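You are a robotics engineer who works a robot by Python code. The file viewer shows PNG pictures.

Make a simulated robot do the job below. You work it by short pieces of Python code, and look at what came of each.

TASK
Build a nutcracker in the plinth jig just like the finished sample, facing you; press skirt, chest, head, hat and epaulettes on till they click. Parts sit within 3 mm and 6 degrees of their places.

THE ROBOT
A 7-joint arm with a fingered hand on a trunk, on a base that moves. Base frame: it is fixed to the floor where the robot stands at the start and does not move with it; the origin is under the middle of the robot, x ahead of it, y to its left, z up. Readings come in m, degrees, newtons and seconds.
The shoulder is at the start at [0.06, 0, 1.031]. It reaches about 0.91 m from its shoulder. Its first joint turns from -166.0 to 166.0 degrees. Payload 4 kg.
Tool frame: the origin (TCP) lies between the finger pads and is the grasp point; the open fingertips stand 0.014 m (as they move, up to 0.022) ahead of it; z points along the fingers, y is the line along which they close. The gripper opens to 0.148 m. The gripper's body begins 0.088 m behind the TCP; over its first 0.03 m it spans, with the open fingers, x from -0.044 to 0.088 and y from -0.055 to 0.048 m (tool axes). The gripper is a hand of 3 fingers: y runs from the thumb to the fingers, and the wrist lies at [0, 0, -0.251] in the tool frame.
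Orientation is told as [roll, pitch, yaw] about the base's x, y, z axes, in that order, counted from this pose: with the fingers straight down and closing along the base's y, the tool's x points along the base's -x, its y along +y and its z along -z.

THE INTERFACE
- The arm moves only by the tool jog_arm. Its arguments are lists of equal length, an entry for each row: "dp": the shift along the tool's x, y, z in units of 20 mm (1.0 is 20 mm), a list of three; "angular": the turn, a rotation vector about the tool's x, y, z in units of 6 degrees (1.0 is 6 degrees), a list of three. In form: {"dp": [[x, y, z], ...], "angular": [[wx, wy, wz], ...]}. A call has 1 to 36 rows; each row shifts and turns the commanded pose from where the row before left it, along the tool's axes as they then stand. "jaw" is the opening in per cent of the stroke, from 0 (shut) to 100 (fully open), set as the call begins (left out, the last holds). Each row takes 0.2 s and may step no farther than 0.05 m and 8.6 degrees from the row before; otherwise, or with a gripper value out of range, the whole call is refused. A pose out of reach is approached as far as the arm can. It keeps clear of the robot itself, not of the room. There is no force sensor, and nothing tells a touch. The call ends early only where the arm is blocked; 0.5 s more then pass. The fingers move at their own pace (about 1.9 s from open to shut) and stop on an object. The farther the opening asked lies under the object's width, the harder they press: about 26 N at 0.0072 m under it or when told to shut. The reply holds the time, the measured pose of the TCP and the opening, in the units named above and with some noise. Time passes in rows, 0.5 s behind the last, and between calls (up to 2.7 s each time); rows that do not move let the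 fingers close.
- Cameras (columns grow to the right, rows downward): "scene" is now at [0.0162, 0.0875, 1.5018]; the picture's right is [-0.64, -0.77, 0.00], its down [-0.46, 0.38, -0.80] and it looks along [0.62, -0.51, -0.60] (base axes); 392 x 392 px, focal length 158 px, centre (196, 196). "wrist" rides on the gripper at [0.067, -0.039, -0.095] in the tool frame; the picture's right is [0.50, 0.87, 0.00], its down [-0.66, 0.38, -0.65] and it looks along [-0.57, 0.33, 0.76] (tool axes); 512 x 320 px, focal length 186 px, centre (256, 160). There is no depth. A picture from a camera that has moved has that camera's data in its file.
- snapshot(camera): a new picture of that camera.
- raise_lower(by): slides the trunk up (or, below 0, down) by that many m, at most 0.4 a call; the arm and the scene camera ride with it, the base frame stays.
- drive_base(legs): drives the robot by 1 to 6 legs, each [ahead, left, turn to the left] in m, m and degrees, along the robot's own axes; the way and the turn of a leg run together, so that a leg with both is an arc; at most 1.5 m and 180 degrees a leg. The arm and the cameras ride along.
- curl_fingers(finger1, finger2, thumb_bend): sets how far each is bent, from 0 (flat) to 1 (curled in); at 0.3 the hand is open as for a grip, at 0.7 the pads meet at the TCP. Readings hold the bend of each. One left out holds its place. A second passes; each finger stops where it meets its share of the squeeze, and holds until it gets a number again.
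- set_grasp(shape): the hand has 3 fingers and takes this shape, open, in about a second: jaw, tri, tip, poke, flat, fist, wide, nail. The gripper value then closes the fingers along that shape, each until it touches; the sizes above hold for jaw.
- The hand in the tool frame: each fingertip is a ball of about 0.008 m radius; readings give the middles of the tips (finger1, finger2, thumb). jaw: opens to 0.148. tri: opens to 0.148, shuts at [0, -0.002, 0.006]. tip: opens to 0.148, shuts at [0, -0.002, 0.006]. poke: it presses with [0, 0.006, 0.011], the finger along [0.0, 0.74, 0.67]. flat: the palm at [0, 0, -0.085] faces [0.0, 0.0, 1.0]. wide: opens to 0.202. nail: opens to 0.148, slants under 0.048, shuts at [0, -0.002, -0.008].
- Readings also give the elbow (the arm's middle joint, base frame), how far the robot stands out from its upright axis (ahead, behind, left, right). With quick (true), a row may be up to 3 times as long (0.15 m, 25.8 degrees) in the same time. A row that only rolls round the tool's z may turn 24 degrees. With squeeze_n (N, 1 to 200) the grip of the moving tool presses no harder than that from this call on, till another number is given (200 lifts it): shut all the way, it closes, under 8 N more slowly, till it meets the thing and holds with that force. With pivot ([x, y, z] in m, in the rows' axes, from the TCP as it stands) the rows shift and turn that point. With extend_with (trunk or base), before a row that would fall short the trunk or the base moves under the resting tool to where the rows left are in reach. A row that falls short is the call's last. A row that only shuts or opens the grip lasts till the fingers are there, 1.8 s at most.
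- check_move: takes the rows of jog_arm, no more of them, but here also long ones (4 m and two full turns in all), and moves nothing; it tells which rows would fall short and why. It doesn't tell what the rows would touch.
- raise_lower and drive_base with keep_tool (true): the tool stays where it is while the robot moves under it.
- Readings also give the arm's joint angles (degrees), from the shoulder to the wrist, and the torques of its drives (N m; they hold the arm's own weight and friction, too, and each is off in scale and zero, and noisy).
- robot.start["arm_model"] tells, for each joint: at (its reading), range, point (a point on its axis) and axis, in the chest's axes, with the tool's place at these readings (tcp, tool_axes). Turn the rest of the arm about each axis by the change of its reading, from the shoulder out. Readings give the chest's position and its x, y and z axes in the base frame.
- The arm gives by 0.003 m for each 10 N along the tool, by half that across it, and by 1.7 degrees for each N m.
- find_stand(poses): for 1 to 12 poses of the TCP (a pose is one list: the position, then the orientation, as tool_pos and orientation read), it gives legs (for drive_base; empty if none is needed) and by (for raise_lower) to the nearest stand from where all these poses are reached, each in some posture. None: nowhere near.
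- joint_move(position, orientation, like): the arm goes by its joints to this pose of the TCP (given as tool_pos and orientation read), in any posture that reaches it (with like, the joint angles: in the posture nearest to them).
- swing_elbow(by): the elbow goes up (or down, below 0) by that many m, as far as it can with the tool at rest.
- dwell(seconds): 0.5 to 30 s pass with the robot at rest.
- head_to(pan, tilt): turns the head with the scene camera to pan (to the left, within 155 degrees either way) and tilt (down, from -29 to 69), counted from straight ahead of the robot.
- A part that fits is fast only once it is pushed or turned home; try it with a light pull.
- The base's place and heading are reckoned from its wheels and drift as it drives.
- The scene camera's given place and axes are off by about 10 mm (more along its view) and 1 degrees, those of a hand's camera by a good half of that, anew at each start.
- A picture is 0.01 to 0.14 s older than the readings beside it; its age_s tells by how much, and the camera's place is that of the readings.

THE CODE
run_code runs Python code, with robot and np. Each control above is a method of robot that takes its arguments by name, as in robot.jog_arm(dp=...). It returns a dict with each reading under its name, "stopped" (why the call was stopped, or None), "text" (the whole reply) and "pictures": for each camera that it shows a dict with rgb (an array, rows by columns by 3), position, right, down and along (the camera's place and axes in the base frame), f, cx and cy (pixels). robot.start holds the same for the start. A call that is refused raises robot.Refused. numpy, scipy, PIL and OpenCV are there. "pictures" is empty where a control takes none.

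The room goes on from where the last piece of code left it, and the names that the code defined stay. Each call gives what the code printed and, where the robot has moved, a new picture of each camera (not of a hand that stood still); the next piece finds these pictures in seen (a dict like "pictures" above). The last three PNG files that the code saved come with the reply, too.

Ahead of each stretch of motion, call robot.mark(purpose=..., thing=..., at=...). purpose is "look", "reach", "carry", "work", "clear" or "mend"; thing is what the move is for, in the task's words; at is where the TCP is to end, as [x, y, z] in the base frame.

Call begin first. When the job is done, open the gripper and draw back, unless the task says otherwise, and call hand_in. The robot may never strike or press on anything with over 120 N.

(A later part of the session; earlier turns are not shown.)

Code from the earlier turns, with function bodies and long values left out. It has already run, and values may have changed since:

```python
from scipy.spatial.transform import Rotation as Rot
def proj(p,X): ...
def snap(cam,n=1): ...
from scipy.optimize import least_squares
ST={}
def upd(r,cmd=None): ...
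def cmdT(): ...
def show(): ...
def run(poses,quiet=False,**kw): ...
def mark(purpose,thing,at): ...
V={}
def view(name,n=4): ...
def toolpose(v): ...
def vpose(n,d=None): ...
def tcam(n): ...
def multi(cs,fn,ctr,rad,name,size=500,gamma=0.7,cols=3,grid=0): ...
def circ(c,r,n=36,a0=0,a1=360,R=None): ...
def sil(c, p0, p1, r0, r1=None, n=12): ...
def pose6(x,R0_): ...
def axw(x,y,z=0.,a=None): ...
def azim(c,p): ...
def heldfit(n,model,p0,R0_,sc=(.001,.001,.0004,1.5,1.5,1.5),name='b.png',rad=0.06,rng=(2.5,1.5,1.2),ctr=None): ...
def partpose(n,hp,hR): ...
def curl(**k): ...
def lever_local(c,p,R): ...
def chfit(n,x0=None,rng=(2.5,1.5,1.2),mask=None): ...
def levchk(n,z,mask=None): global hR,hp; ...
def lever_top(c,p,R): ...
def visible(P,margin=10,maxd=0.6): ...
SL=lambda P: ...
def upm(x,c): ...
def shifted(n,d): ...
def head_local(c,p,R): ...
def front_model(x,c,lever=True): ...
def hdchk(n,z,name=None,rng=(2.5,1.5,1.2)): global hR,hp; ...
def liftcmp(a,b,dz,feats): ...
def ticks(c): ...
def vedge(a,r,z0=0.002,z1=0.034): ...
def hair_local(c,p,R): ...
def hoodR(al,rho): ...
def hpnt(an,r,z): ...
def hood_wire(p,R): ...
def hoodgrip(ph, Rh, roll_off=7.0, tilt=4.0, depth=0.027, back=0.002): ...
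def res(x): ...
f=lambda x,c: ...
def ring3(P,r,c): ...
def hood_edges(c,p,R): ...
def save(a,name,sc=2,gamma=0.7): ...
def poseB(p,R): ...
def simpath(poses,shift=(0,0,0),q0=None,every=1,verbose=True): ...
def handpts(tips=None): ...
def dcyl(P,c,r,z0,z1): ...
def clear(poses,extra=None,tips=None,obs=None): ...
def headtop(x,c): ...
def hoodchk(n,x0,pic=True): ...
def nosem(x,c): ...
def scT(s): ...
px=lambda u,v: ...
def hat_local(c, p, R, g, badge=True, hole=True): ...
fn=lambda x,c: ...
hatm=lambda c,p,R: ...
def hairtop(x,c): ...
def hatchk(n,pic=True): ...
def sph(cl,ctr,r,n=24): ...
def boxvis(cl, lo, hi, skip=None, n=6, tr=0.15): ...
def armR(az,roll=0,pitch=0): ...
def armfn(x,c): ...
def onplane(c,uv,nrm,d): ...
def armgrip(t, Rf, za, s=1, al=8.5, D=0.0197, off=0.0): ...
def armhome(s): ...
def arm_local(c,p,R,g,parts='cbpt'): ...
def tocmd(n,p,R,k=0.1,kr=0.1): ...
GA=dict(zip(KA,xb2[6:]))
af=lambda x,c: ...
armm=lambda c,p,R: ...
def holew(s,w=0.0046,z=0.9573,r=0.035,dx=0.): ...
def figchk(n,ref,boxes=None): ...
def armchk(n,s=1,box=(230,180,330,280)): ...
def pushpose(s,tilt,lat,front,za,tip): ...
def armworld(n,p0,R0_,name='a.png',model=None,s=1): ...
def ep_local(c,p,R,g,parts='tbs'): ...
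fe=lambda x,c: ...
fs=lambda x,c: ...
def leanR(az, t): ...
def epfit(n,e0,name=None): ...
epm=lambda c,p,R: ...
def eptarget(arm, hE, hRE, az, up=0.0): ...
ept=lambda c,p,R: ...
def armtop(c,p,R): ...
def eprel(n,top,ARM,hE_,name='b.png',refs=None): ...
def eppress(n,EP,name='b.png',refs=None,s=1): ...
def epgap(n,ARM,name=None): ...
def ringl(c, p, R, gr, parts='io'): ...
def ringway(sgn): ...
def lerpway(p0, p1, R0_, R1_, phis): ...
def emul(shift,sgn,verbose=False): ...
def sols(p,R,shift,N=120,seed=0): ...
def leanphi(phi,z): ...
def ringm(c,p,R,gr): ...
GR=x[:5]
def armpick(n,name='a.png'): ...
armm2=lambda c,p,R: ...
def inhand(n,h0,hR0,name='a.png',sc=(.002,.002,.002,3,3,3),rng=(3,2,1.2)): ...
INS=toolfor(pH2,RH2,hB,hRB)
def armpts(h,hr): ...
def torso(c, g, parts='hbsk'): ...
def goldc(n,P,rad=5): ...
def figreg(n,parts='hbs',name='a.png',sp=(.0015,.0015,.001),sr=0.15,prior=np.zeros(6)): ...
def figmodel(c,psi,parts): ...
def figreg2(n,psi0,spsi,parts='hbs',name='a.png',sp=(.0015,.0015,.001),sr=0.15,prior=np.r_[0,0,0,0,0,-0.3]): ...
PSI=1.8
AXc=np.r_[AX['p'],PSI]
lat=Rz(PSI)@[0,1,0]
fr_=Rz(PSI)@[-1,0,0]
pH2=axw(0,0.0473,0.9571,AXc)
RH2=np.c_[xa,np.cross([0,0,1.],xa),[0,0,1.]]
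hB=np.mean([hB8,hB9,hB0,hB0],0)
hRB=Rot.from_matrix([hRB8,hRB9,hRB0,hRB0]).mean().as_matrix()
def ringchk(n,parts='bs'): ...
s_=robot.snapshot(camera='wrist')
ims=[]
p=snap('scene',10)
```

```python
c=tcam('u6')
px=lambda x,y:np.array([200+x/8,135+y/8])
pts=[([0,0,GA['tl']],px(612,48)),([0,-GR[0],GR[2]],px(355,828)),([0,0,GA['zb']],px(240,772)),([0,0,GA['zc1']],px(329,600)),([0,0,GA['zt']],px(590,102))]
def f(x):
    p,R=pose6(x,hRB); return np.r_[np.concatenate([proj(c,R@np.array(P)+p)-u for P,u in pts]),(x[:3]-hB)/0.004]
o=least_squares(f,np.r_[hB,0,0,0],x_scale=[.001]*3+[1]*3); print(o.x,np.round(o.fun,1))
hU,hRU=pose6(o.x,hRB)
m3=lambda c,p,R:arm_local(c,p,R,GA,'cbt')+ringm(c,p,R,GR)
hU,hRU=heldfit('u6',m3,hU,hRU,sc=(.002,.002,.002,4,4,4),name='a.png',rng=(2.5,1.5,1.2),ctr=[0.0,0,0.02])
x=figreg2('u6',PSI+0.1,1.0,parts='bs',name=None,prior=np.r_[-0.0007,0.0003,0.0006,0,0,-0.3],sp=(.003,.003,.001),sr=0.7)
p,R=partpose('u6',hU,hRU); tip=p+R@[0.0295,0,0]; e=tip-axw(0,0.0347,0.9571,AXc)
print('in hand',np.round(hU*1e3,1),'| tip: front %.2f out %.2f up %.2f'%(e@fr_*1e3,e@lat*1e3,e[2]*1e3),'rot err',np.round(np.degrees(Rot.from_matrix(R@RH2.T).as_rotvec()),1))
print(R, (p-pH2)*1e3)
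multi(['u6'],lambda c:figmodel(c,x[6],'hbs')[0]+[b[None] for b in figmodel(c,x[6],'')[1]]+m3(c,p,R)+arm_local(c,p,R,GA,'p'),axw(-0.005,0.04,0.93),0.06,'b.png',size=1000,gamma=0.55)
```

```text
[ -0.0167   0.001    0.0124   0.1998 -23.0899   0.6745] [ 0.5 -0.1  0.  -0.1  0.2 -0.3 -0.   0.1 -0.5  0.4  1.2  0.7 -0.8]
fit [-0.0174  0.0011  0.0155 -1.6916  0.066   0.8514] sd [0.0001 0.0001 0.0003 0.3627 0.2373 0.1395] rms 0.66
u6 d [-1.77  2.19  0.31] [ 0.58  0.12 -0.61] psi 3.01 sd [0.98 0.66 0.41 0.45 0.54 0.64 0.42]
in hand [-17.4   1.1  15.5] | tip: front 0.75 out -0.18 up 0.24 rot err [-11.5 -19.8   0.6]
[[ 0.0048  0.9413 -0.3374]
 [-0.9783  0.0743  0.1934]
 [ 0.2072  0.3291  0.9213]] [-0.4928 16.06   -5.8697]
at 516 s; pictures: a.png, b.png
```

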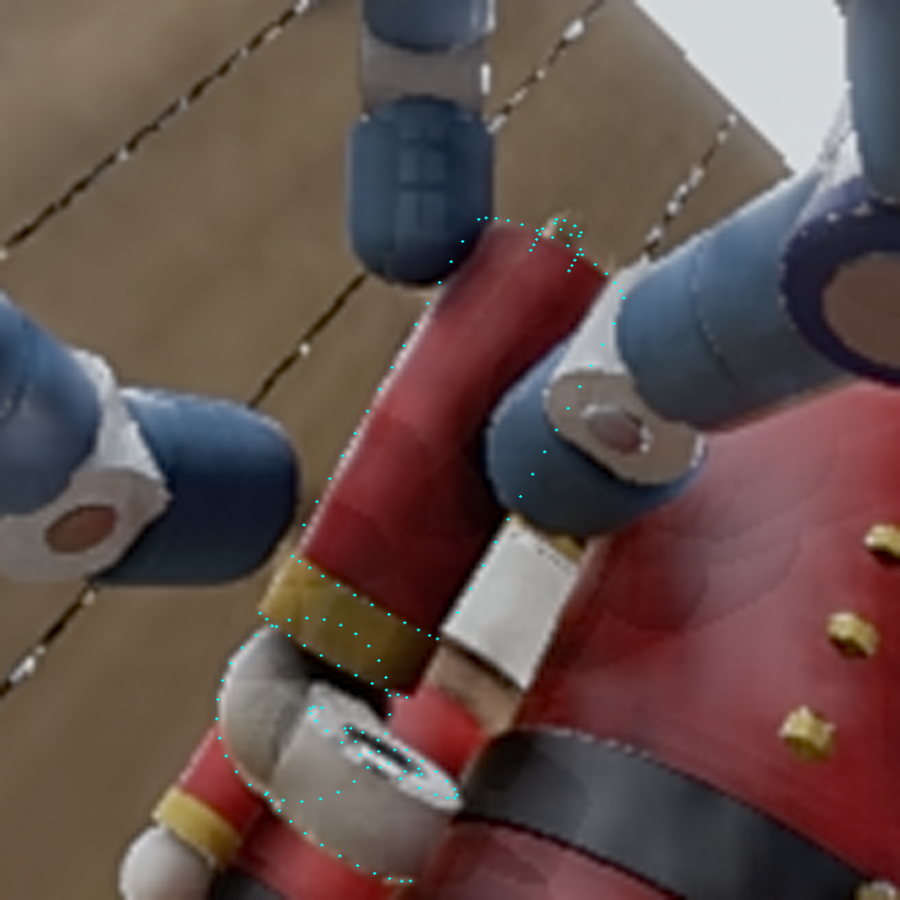

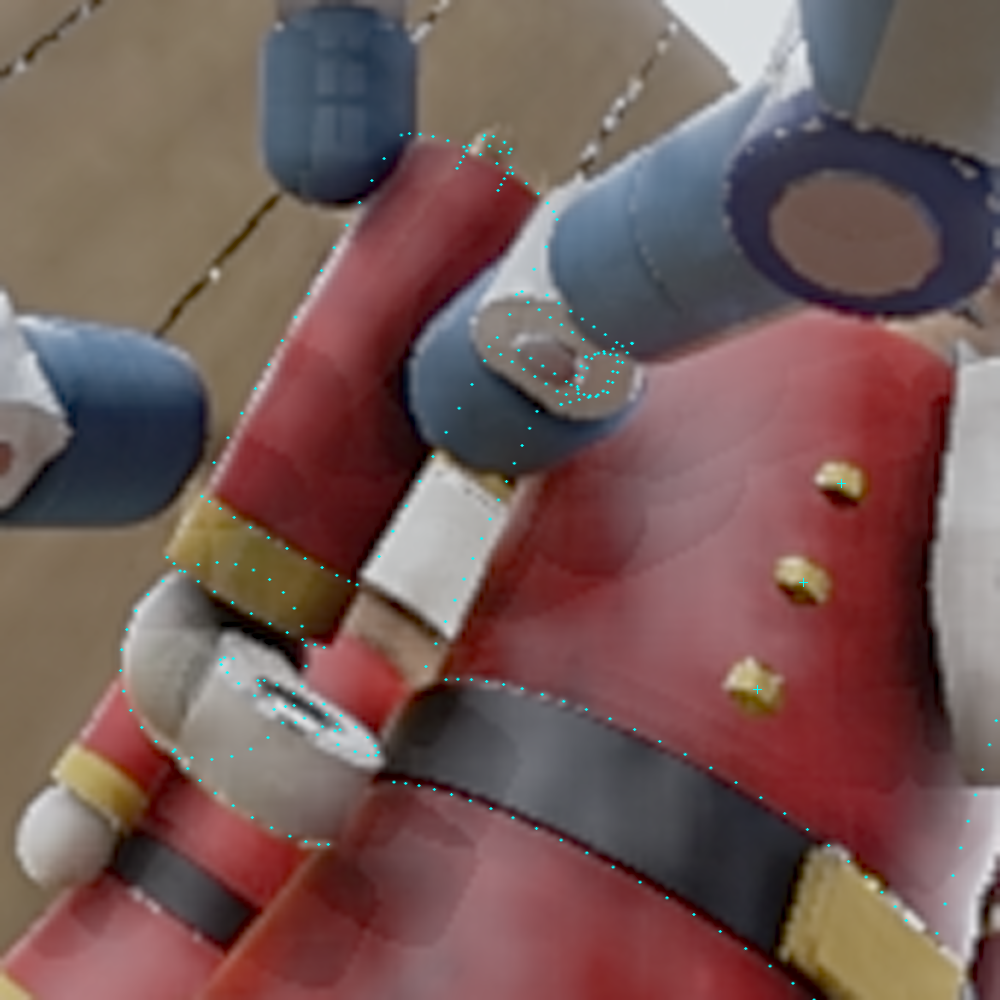

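```python
mark('mend','ring arm',INS[0])
curl(thumb_bend=0.62)
ims=[]
for i in range(3):
    view('v%d'%i,1); ims.append(V['v%d'%i]['rgb'][120:300,190:400])
save(np.hstack(ims),'a.png',2.6,0.55)
```

```text
t 517.2 T [0.0434 0.086  0.9338] rpy [-139.7  -89.8  105.1] phi 135.1 err mm [-0.9 -2.  -2. ] deg [-0.39  0.17 -0.03] w 0.0349 stop None
  q [-103.1, 63.5, -24.4, 117.2, -51.1, 73.8, 75.3] tau [0.21, -19.48, -2.64, 0.4, 0.13, 1.79, -0.01] bend [0.59, 0.61, 0.62]
  tips [[0.0246, 0.0152, 0.0059], [-0.0188, 0.0161, 0.0056], [-0.0002, -0.0282, 0.0083]] R [28.9 24.8 28.2]
v0 mount [ 0.0673 -0.038  -0.0953] [-37.1 -21.3  57.3] | vs cmd [ 0.0692 -0.0405 -0.0948] [-37.18 -21.23  56.87]
v1 mount [ 0.0673 -0.038  -0.0953] [-37.12 -21.31  57.29] | vs cmd [ 0.0692 -0.0405 -0.0948] [-37.19 -21.24  56.86]
v2 mount [ 0.0673 -0.038  -0.0953] [-37.12 -21.31  57.27] | vs cmd [ 0.0692 -0.0405 -0.0948] [-37.2  -21.25  56.84]
at 518 s; pictures: scene, wrist, a.png
```

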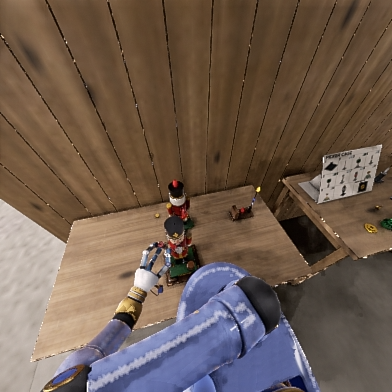

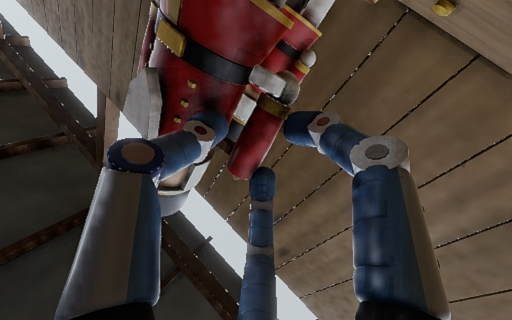

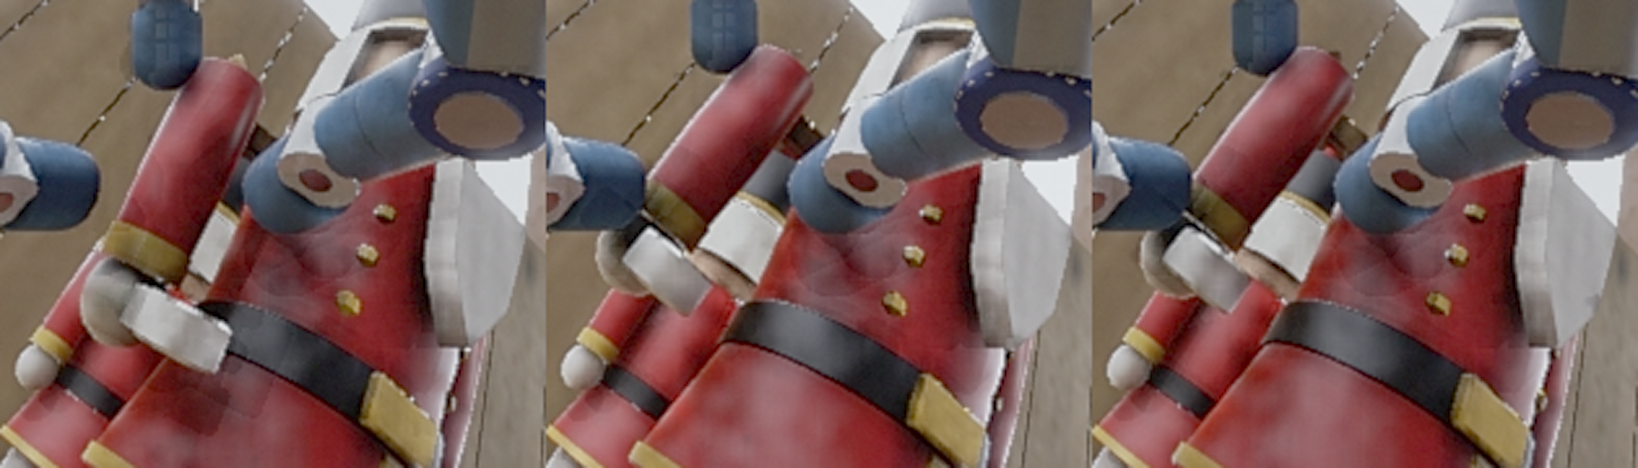

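```python
ims=[]
for i in range(3):
    view('v%d'%(i+3),1); ims.append(V['v%d'%(i+3)]['rgb'][120:300,190:400])
save(np.hstack(ims),'a.png',2.6,0.55)
```

```text
v3 mount [ 0.0674 -0.038  -0.0953] [-37.11 -21.29  57.3 ] | vs cmd [ 0.0693 -0.0405 -0.0948] [-37.18 -21.23  56.87]
v4 mount [ 0.0674 -0.038  -0.0953] [-37.11 -21.29  57.3 ] | vs cmd [ 0.0693 -0.0405 -0.0948] [-37.18 -21.23  56.87]
v5 mount [ 0.0674 -0.038  -0.0953] [-37.11 -21.29  57.3 ] | vs cmd [ 0.0693 -0.0405 -0.0948] [-37.18 -21.23  56.87]
at 521 s; pictures: a.png
```

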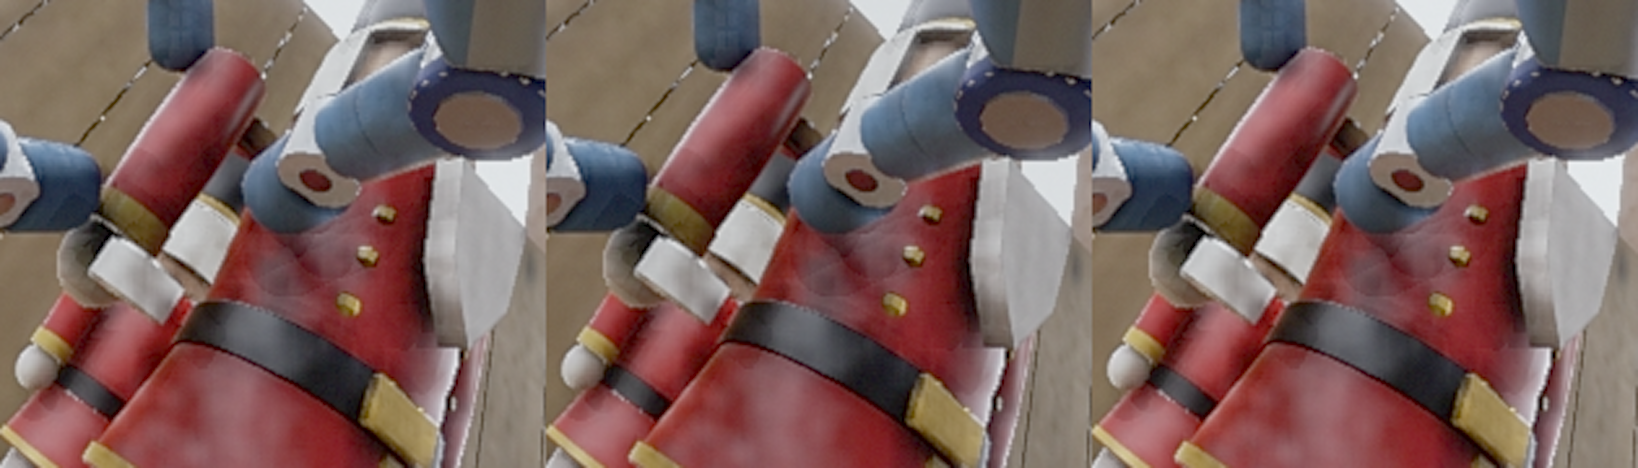

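```python
view('v6',10)
save(V['v6']['rgb'][125:265,200:340],'b.png',8,0.5)
def ringst(n,h0,hr0,name='a.png',sc=(.002,.002,.002,4,4,4),rng=(3,2,1.2)):
    h,hr=heldfit(n,m3,h0,hr0,sc=sc,name=None,rng=rng)
    x=figreg2(n,PSI+0.5,1.0,parts='bs',name=None,prior=np.r_[-0.0007,0.0015,0.0006,0.3,0,-0.3],sp=(.002,.003,.001),sr=0.7)
    p,R=partpose(n,h,hr); tip=p+R@[0.0295,0,0]; e=tip-axw(0,0.0347,0.9571,AXc)
    print('in hand',np.round(h*1e3,1),'| tip: front %.2f out %.2f up %.2f'%(e@fr_*1e3,e@lat*1e3,e[2]*1e3),'rot err',np.round(np.degrees(Rot.from_matrix(R@RH2.T).as_rotvec()),1),'origin off',np.round((p-pH2)*1e3,1))
    multi([n],lambda c:figmodel(c,PSI,'hbs')[0]+[b[None] for b in figmodel(c,x[6],'')[1]]+m3(c,p,R)+arm_local(c,p,R,GA,'p'),axw(-0.005,0.045,0.93),0.06,name,size=1000,gamma=0.55)
    return h,hr
hV,hRV=ringst('v6',np.array([-0.0205,-0.002,0.016]),Rot.from_rotvec(np.radians([0,-9,0])).as_matrix()@hRB,rng=(5,3,2,1.2))
```

```text
v6 mount [ 0.0674 -0.038  -0.0953] [-37.11 -21.29  57.3 ] | vs cmd [ 0.0693 -0.0405 -0.0948] [-37.18 -21.23  56.87]
fit [ -0.0204  -0.0011   0.0134 -10.8763   1.1441   0.5207] sd [0.0002 0.0001 0.0003 0.5804 0.2596 0.1508] rms 0.77
v6 d [-1.87  4.27 -0.55] [ 0.63  0.37 -0.65] psi 3.11 sd [0.94 0.71 0.42 0.43 0.53 0.61 0.41]
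in hand [-20.4  -1.1  13.4] | tip: front -2.05 out 1.34 up -1.78 rot err [-3.1 -6.9 10.1] origin off [-3.6 17.6 -3.8]
at 521 s; pictures: b.png, a.png
```

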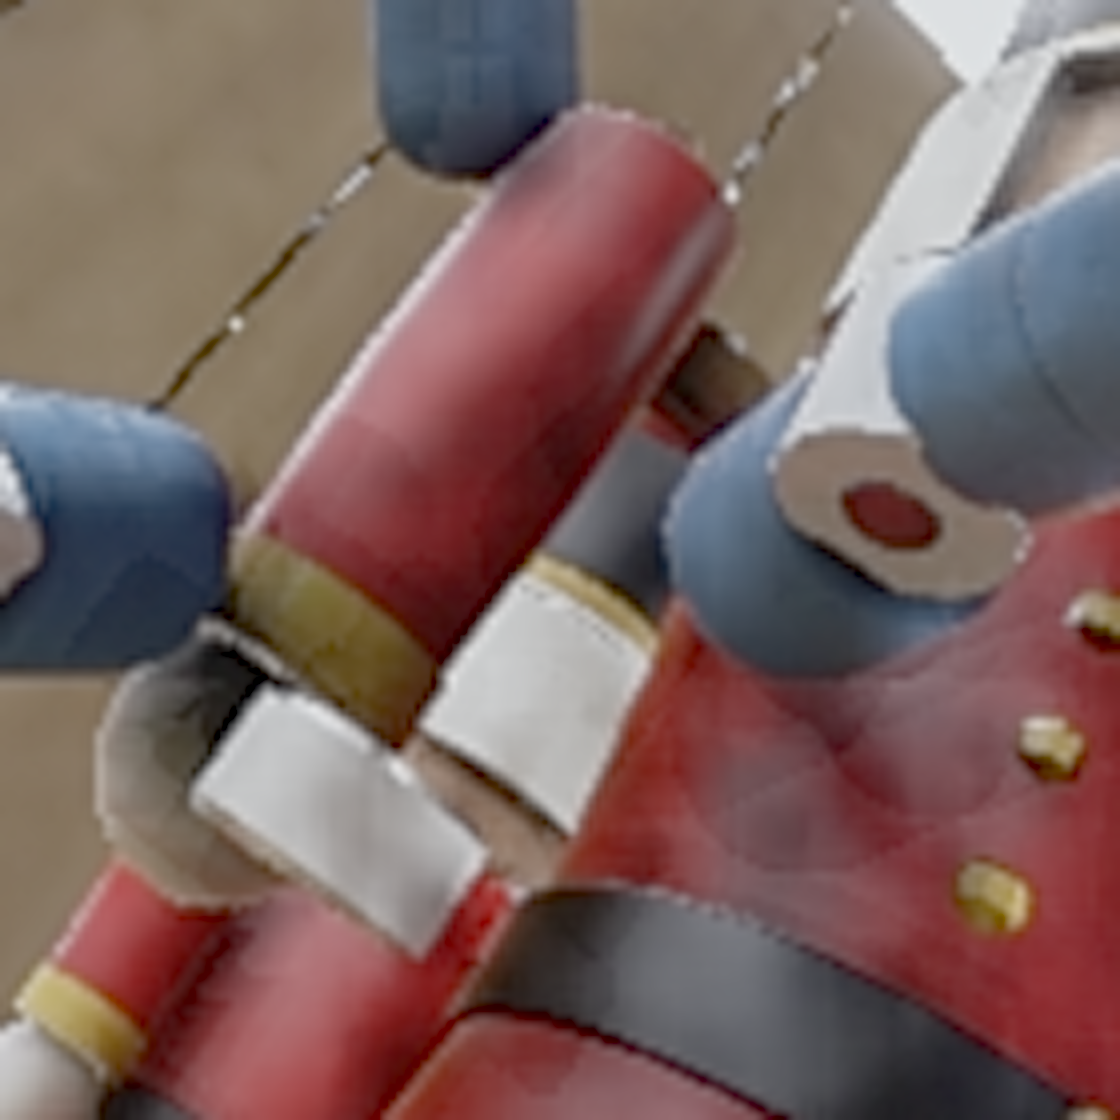

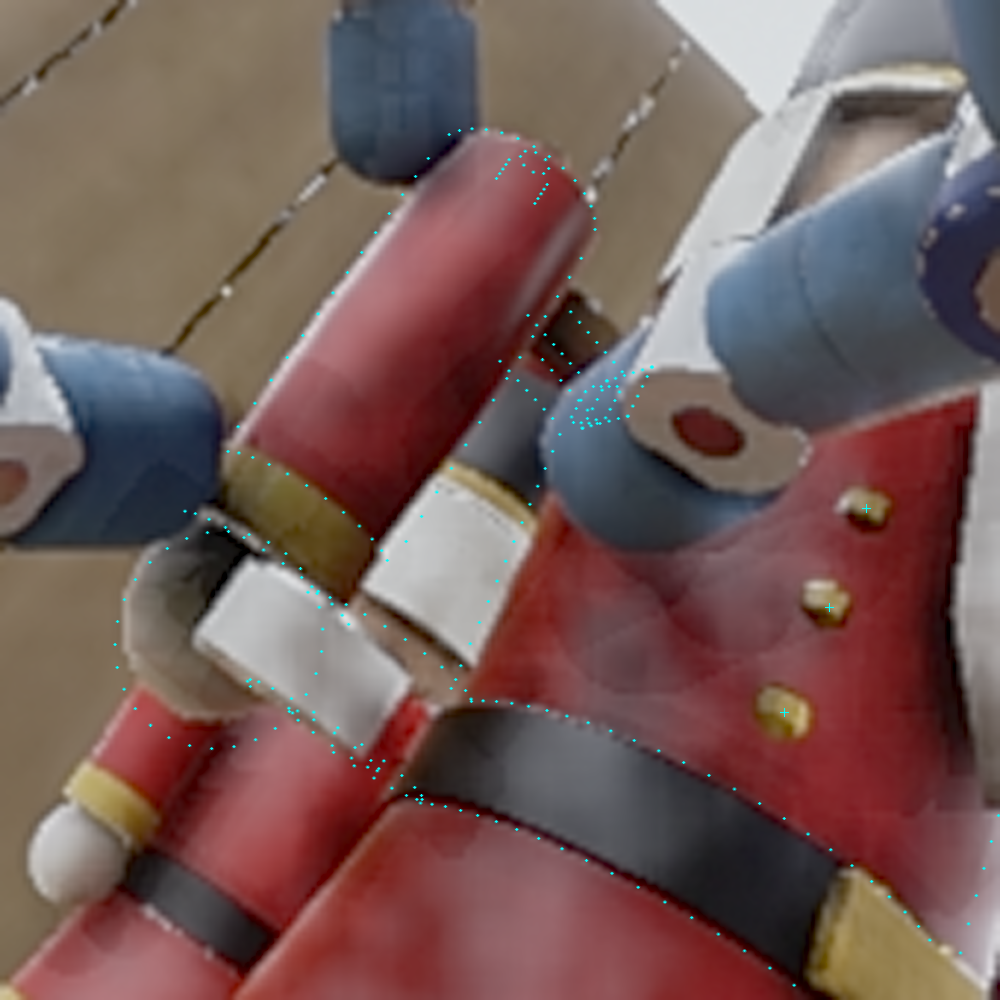

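```python
c=tcam('v6'); px=lambda x,y:np.array([200+x/8,125+y/8])
pts=[([0,-GR[0],(GR[1]+GR[2])/2],px(343,825)),([0,0,GA['zb']],px(228,775)),([0,0,GA['zc1']],px(337,612)),([0,0,GA['zt']],px(648,172)),([0.019,0,0],px(712,385))]
def f(x):
    p,R=pose6(x,hRB); cl=R.T@(c['position']-p)
    return np.r_[np.concatenate([proj(c,R@np.array(P)+p)-u for P,u in pts]),(x[:3]-hB)/0.004,(cl[2]+0.0585)/0.002]
o=least_squares(f,np.r_[hB,0,-10,0],x_scale=[.001]*3+[1]*3); print(o.x,np.round(o.fun,1))
def ringe(c,p,R,gr=None):
    gr=GR; cl={'position':R.T@(c['position']-p)}; a=azim(cl,[0,-gr[0]])
    return [q@R.T+p for q in [circ([0,-gr[0],z],gr[3],12,a-60,a+60) for z in gr[1:3]]+sil(cl,[0,-gr[0],gr[1]+.001],[0,-gr[0],gr[2]-.001],gr[3],n=5)]
def m4(c,p,R):
    cl={'position':R.T@(c['position']-p)}; a=azim(cl,[0,0]); g=GA
    out=sil(cl,[0,0,g['zc1']+0.004],[0,0,g['zt']-0.003],g['r0']-0.0003,g['r']-0.0004,n=14)+[circ([0,0,g['zt']-0.0005],g['r']-0.0005,14,a-60,a+60),circ([0,0,g['zc1']],g['rc'],12,a-65,a+65)]
    b=sph(cl,[0,0,g['zb']],g['rb']-0.0003,36); out=[q@R.T+p for q in out]; b=b@R.T+p
    u=proj(c,b); ub=proj(c,R@[0,0,g['zb']]+p); k=np.argmax((u-ub)@[-0.8,0.6]); out.append(b[(k+np.arange(-7,7))%35])
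    return out+ringe(c,p,R)
m3_=m3; m3=m4
hV,hRV=ringst('v6',*pose6(o.x,hRB),rng=(2.5,1.5,1.2),sc=(.002,.002,.002,3,3,3))
```

```text
[ -0.0223  -0.0014   0.0123  -0.5112 -12.8016   4.708 ] [-0.5  0.8  0.4 -0.8  0.5 -0.3 -0.8  0.   0.4  0.4 -0.2  0.1 -0.9 -0.6]
fit [-0.0225 -0.0008  0.0143 -0.7823  2.3165 -0.3739] sd [0.0001 0.0001 0.0002 0.4054 0.1626 0.1288] rms 0.67
v6 d [-1.87  4.27 -0.55] [ 0.63  0.37 -0.65] psi 3.11 sd [0.94 0.71 0.42 0.43 0.53 0.61 0.41]
in hand [-22.5  -0.8  14.4] | tip: front 1.89 out 0.47 up -0.34 rot err [ -2.2 -10.7   0.5] origin off [-2.6 17.3 -1.6]
at 521 s; pictures: a.png
```

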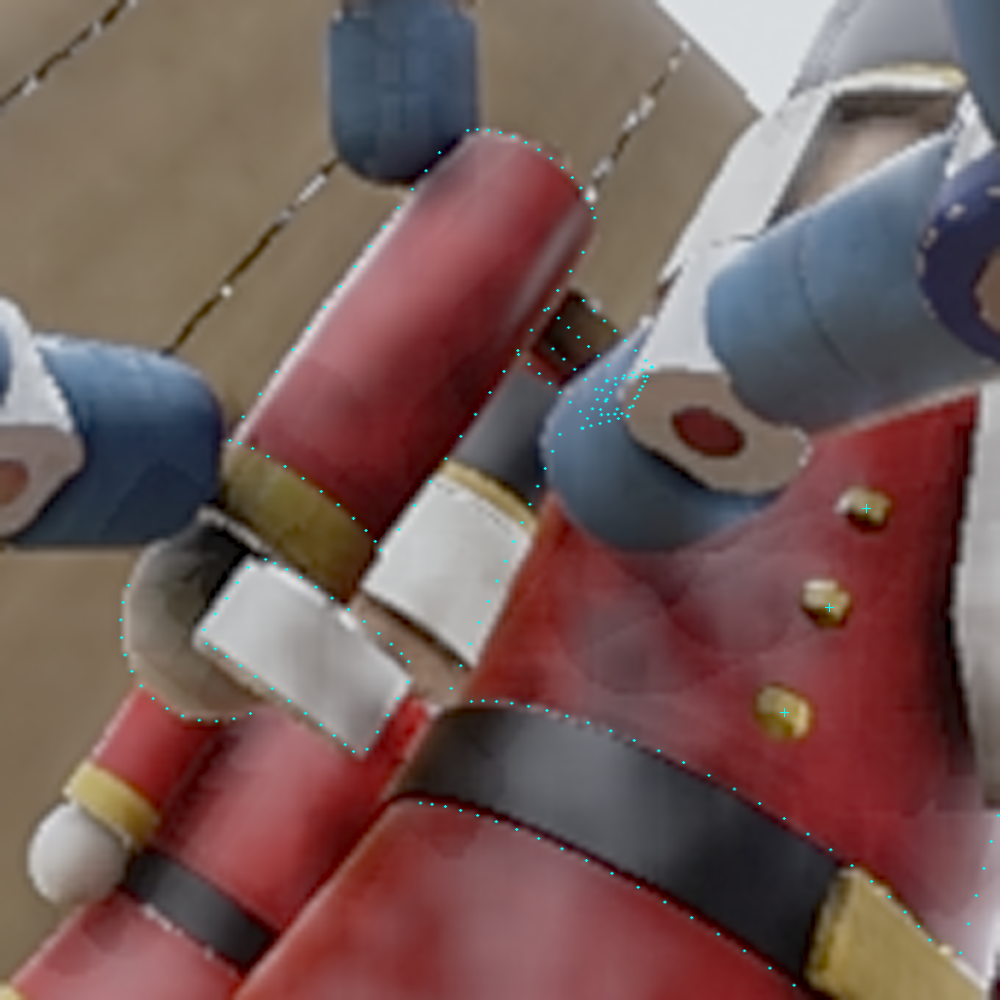

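```python
r=robot.dwell(seconds=0.5); upd(r,(ST['cp'],ST['cR'])); show(); print(r['fingertips'])
view('v7',4)
hV,hRV=ringst('v7',hV,hRV,rng=(2.5,1.5,1.2),sc=(.001,.001,.001,2,2,2))
W=(np.array(r['fingertips'])-hV)@hRV; print('tips in arm (x peg, y back, z up)',np.round(W*1e3,1).tolist(),'D',np.round(np.linalg.norm(W[:,:2],axis=1)*1e3,1))
```

```text
t 521.1 T [0.0434 0.086  0.9338] rpy [-140.3  -89.6  105.7] phi 135.7 err mm [-0.9 -2.  -2. ] deg [-0.58  0.11 -0.03] w 0.0349 stop None
  q [-103.1, 63.5, -24.4, 117.2, -51.1, 73.8, 75.3] tau [0.23, -19.27, -2.54, 0.37, 0.12, 1.72, -0.01] bend [0.59, 0.61, 0.62]
[[0.0258, 0.0137, 0.0053], [-0.0191, 0.0172, 0.0054], [0.0004, -0.0291, 0.0093]]
v7 mount [ 0.0672 -0.0378 -0.0954] [-37.01 -21.21  57.46] | vs cmd [ 0.0692 -0.0405 -0.0948] [-37.18 -21.24  56.87]
fit [-0.0216 -0.0001  0.0143  0.6658  0.9071 -1.1166] sd [0.0001 0.0001 0.0002 0.3923 0.1763 0.124 ] rms 0.71
v7 d [-1.66  2.7  -0.05] [ 0.59 -0.02 -0.67] psi 3.37 sd [0.93 0.72 0.42 0.44 0.54 0.62 0.42]
in hand [-21.6  -0.1  14.3] | tip: front 1.87 out -0.43 up -0.32 rot err [-2.7 -9.7 -0.1] origin off [-2.2 16.4 -1.9]
tips in arm (x peg, y back, z up) [[-19.2, -6.7, -45.9], [-19.3, 2.9, -1.9], [19.0, -24.8, -19.3]] D [20.3 19.6 31.2]
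at 522 s; pictures: scene, wrist, a.png
```

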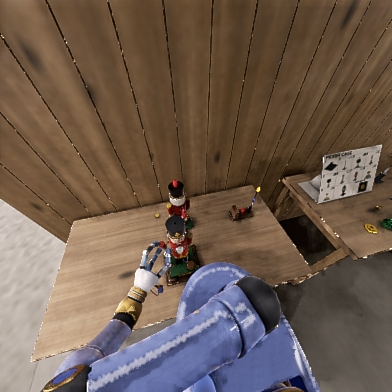

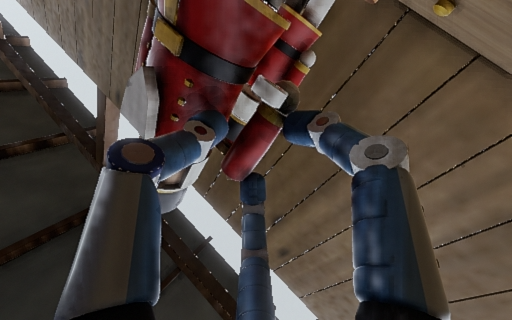

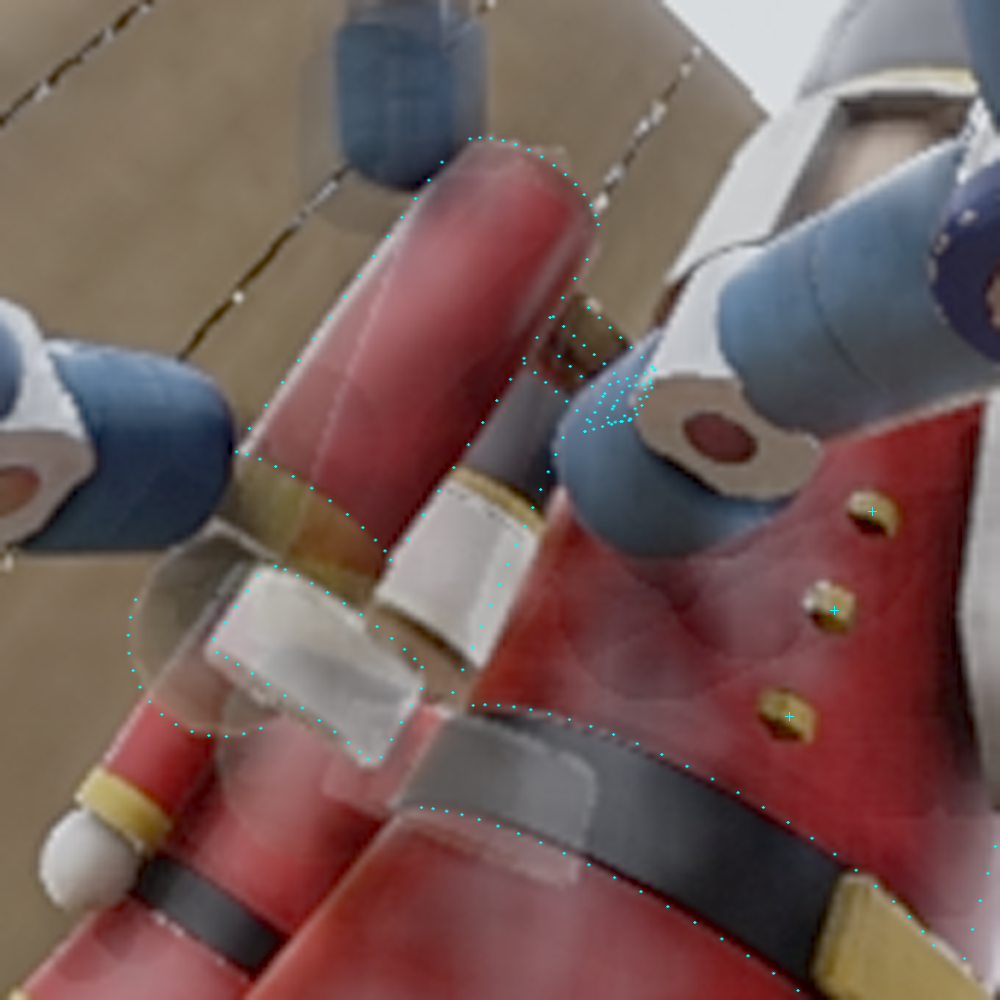

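```python
p0,Rc=cmdT(); piv=np.array([-0.0235,0,0.014])
ps=[]
for t in (0.15,0.38,0.62,0.85,1.0):
    Q=Rot.from_rotvec(np.radians(10*t)*lat).as_matrix(); R=Q@Rc
    ps.append((p0+Rc@piv-R@piv-lat*0.0007*t,R))
run(ps); print(ST['r']['fingertips'])
ims=[]
for i in range(6):
    view('w%d'%i,1); ims.append(V['w%d'%i]['rgb'][120:300,190:400])
save(np.vstack([np.hstack(ims[:3]),np.hstack(ims[3:])]),'a.png',2.6,0.55)
```

```text
t 523.4 T [0.0405 0.086  0.9369] rpy [-36.3 -80.2   1.9] phi 31.9 err mm [ 0.2 -1.1 -1.2] deg [-0.18  0.02  0.21] w 0.0347 stop None
  q [-101.2, 56.0, -22.7, 120.7, -52.1, 70.0, 68.5] tau [-0.04, -19.27, -2.24, 0.07, 0.18, 1.87, -0.01] bend [0.59, 0.58, 0.62]
[[0.0251, 0.0149, 0.0063], [-0.0256, 0.0153, 0.007], [0.0004, -0.0291, 0.0093]]
w0 mount [ 0.0679 -0.0395 -0.0946] [-37.09 -21.45  57.34] | vs cmd [ 0.069  -0.0407 -0.0935] [-37.32 -21.39  57.17]
w1 mount [ 0.0678 -0.0394 -0.0946] [-37.07 -21.46  57.36] | vs cmd [ 0.069  -0.0406 -0.0934] [-37.31 -21.41  57.19]
w2 mount [ 0.0677 -0.0394 -0.0946] [-37.09 -21.48  57.34] | vs cmd [ 0.0689 -0.0406 -0.0934] [-37.32 -21.42  57.17]
w3 mount [ 0.0678 -0.0397 -0.0944] [-37.05 -21.51  57.33] | vs cmd [ 0.069  -0.0409 -0.0932] [-37.29 -21.45  57.17]
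w4 mount [ 0.0678 -0.0379 -0.0949] [-37.02 -21.49  57.42] | vs cmd [ 0.069  -0.0391 -0.0937] [-37.26 -21.44  57.25]
w5 mount [ 0.0678 -0.0379 -0.0949] [-37.02 -21.49  57.42] | vs cmd [ 0.069  -0.0391 -0.0937] [-37.26 -21.44  57.25]
at 525 s; pictures: scene, wrist, a.png
```

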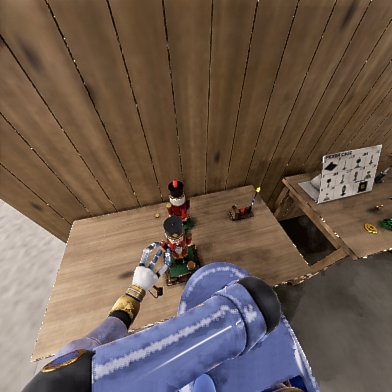

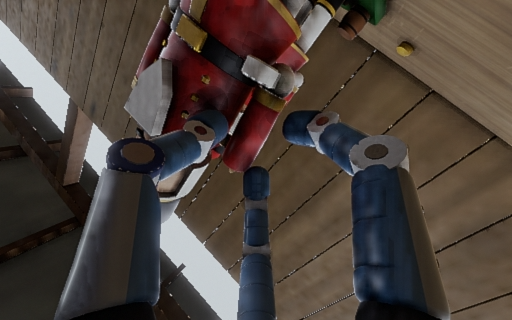

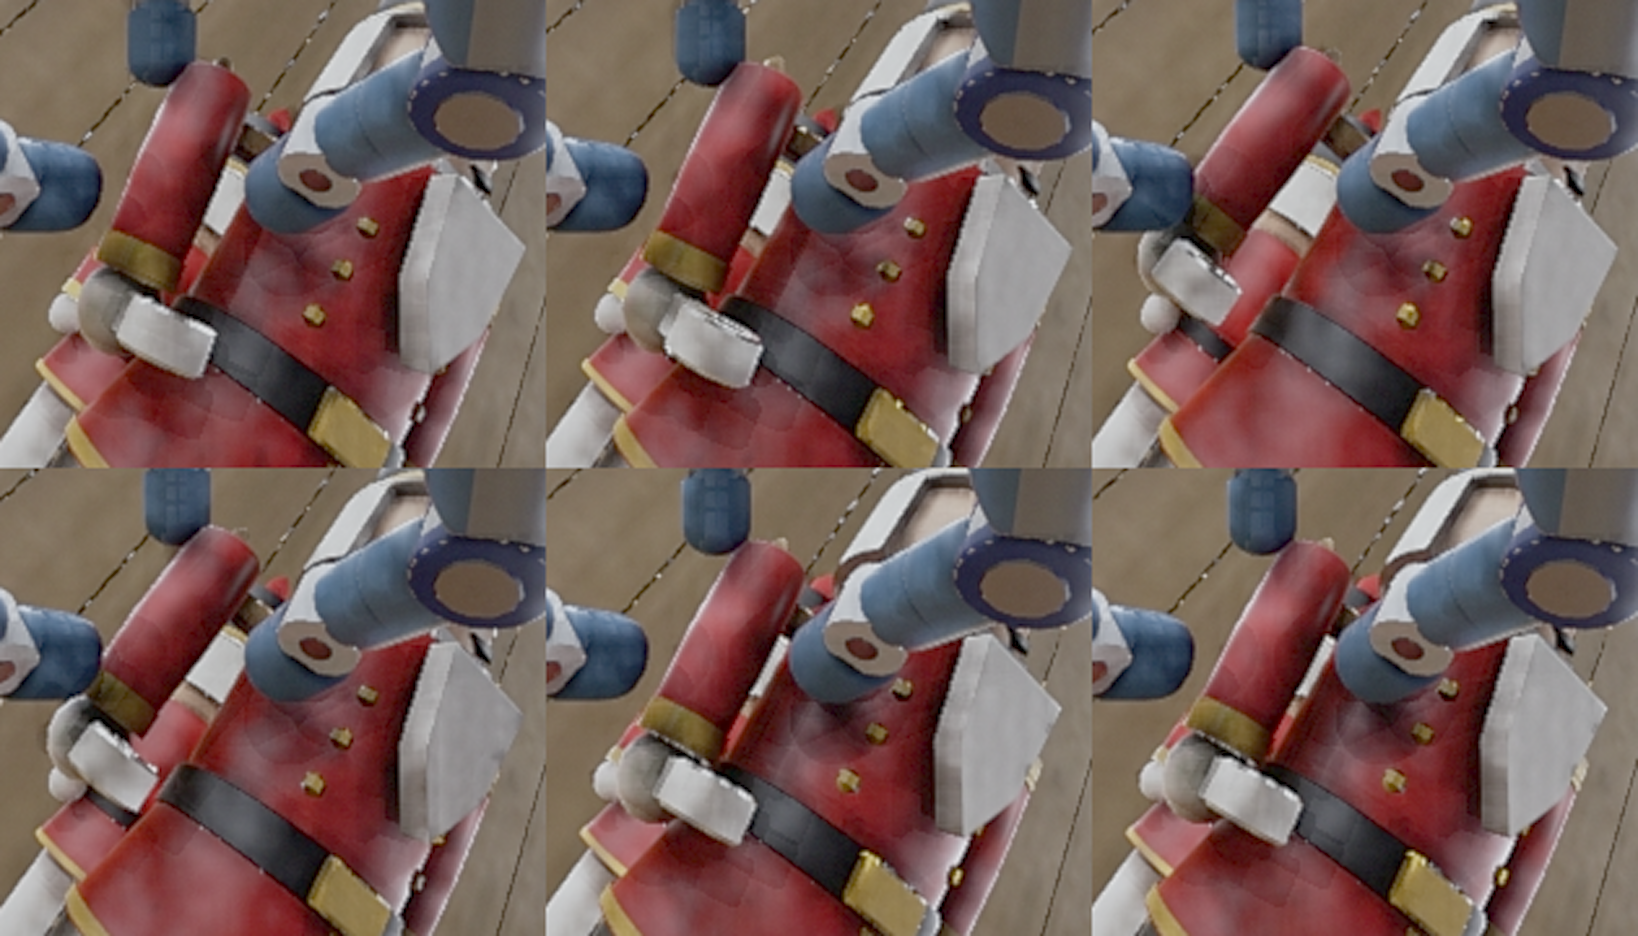

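```python
view('w6',10)
save(V['w6']['rgb'][125:265,200:340],'b.png',8,0.5)
pt,Rt=toolpose(V['w6'])
pg=pH2+lat*0.012+[0,0,-0.004]; Rg=Rot.from_rotvec(np.radians([-9,-2,0])).as_matrix()@RH2
hW,hRW=ringst('w6',Rt.T@(pg-pt),Rt.T@Rg,rng=(5,3,2,1.2),sc=(.002,.002,.002,3,3,3))
```

```text
w6 mount [ 0.0678 -0.0379 -0.0949] [-37.02 -21.49  57.42] | vs cmd [ 0.069  -0.0391 -0.0937] [-37.26 -21.44  57.25]
fit [-0.016  -0.0026  0.0182  1.4754  2.566  -1.0977] sd [0.0001 0.0001 0.0003 0.3765 0.1815 0.1215] rms 0.59
w6 d [-0.41 -0.38  1.96] [ 0.63 -0.45  0.06] psi 0.87 sd [0.91 0.48 0.39 0.44 0.58 0.62 0.4 ]
in hand [-16.   -2.6  18.3] | tip: front -0.35 out -7.54 up -0.88 rot err [-8.1  0.4 -1.3] origin off [ 0.7  9.1 -5. ]
at 525 s; pictures: b.png, a.png
```

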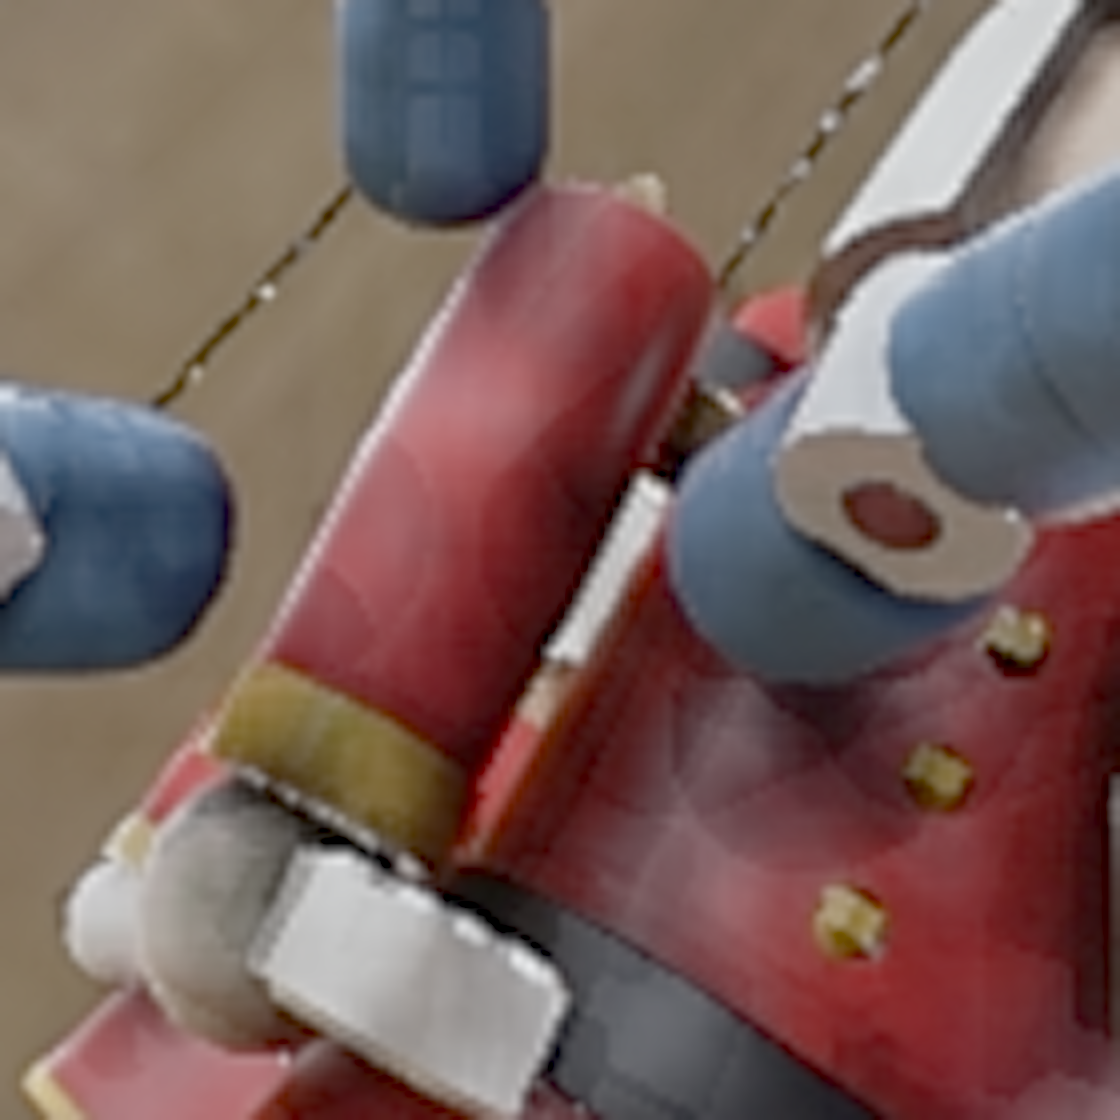

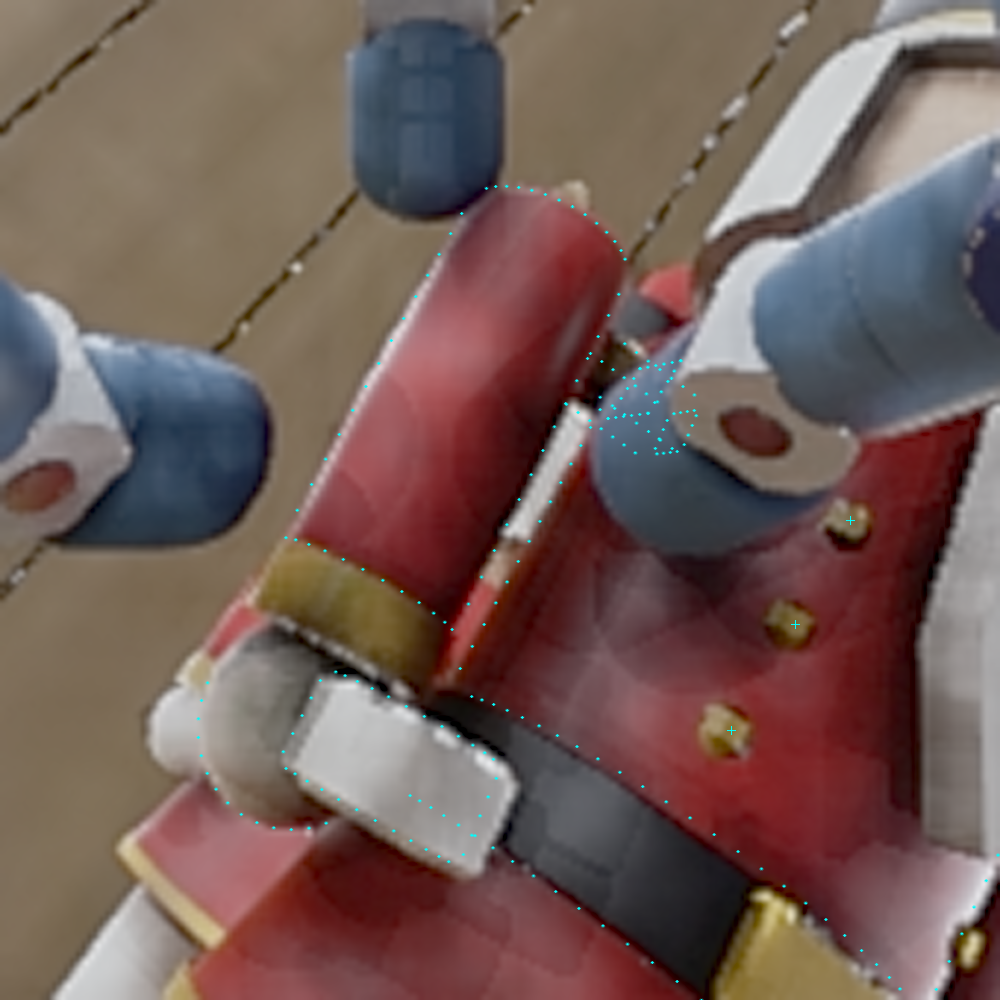

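```python
curl(thumb_bend=0.66)
view('w7',6)
hW,hRW=ringst('w7',hW,hRW,rng=(2.5,1.5,1.2),sc=(.001,.001,.001,2,2,2))
def tipsfig(n):
    pt,Rt=vpose(n); W=np.array(V[n]['r']['fingertips'])@Rt.T+pt-axw(0,0,0.9571,AXc); print('tips (front,lat,up)',np.round(np.c_[W@fr_,W@lat,W[:,2]]*1e3,1).tolist())
W=(np.array(ST['r']['fingertips'])-hW)@hRW; print('tips in arm',np.round(W*1e3,1).tolist(),'D',np.round(np.linalg.norm(W[:,:2],axis=1)*1e3,1)); tipsfig('w7')
```

```text
t 525.9 T [0.0403 0.0853 0.9359] rpy [-35.6 -80.3   1.3] phi 31.3 err mm [-0.  -1.8 -2.2] deg [-0.06 -0.08  0.3 ] w 0.0236 stop None
  q [-101.2, 56.0, -22.7, 120.7, -52.0, 70.0, 68.6] tau [-0.16, -19.13, -2.09, -0.98, -0.35, 1.49, -0.06] bend [0.59, 0.59, 0.66]
  tips [[0.0251, 0.0149, 0.0063], [-0.0239, 0.0143, 0.0061], [0.0001, -0.0149, 0.0054]] R [29.2 27.9 14.9]
w7 mount [ 0.0667 -0.0371 -0.0956] [-36.93 -21.45  57.3 ] | vs cmd [ 0.069  -0.0389 -0.094 ] [-37.25 -21.41  57.29]
fit [-0.016  -0.0025  0.0184  0.5764 -0.2499 -0.3244] sd [0.0001 0.0001 0.0002 0.3795 0.1933 0.1437] rms 0.46
w7 d [-0.37  0.28  2.07] [ 0.38 -0.31  0.1 ] psi 0.78 sd [0.94 0.52 0.42 0.44 0.61 0.62 0.4 ]
in hand [-16.1  -2.5  18.4] | tip: front -0.29 out -7.01 up -0.89 rot err [-8.8  0.5 -1.7] origin off [ 0.8  9.6 -5.4]
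tips in arm [[-27.3, -6.5, -36.9], [-19.4, 0.5, 11.0], [0.8, -20.0, -13.6]] D [28.  19.4 20. ]
tips (front,lat,up) [[5.1, 78.4, -45.9], [-2.3, 77.7, 2.5], [19.1, 54.6, -18.5]]
at 526 s; pictures: scene, wrist, a.png
```

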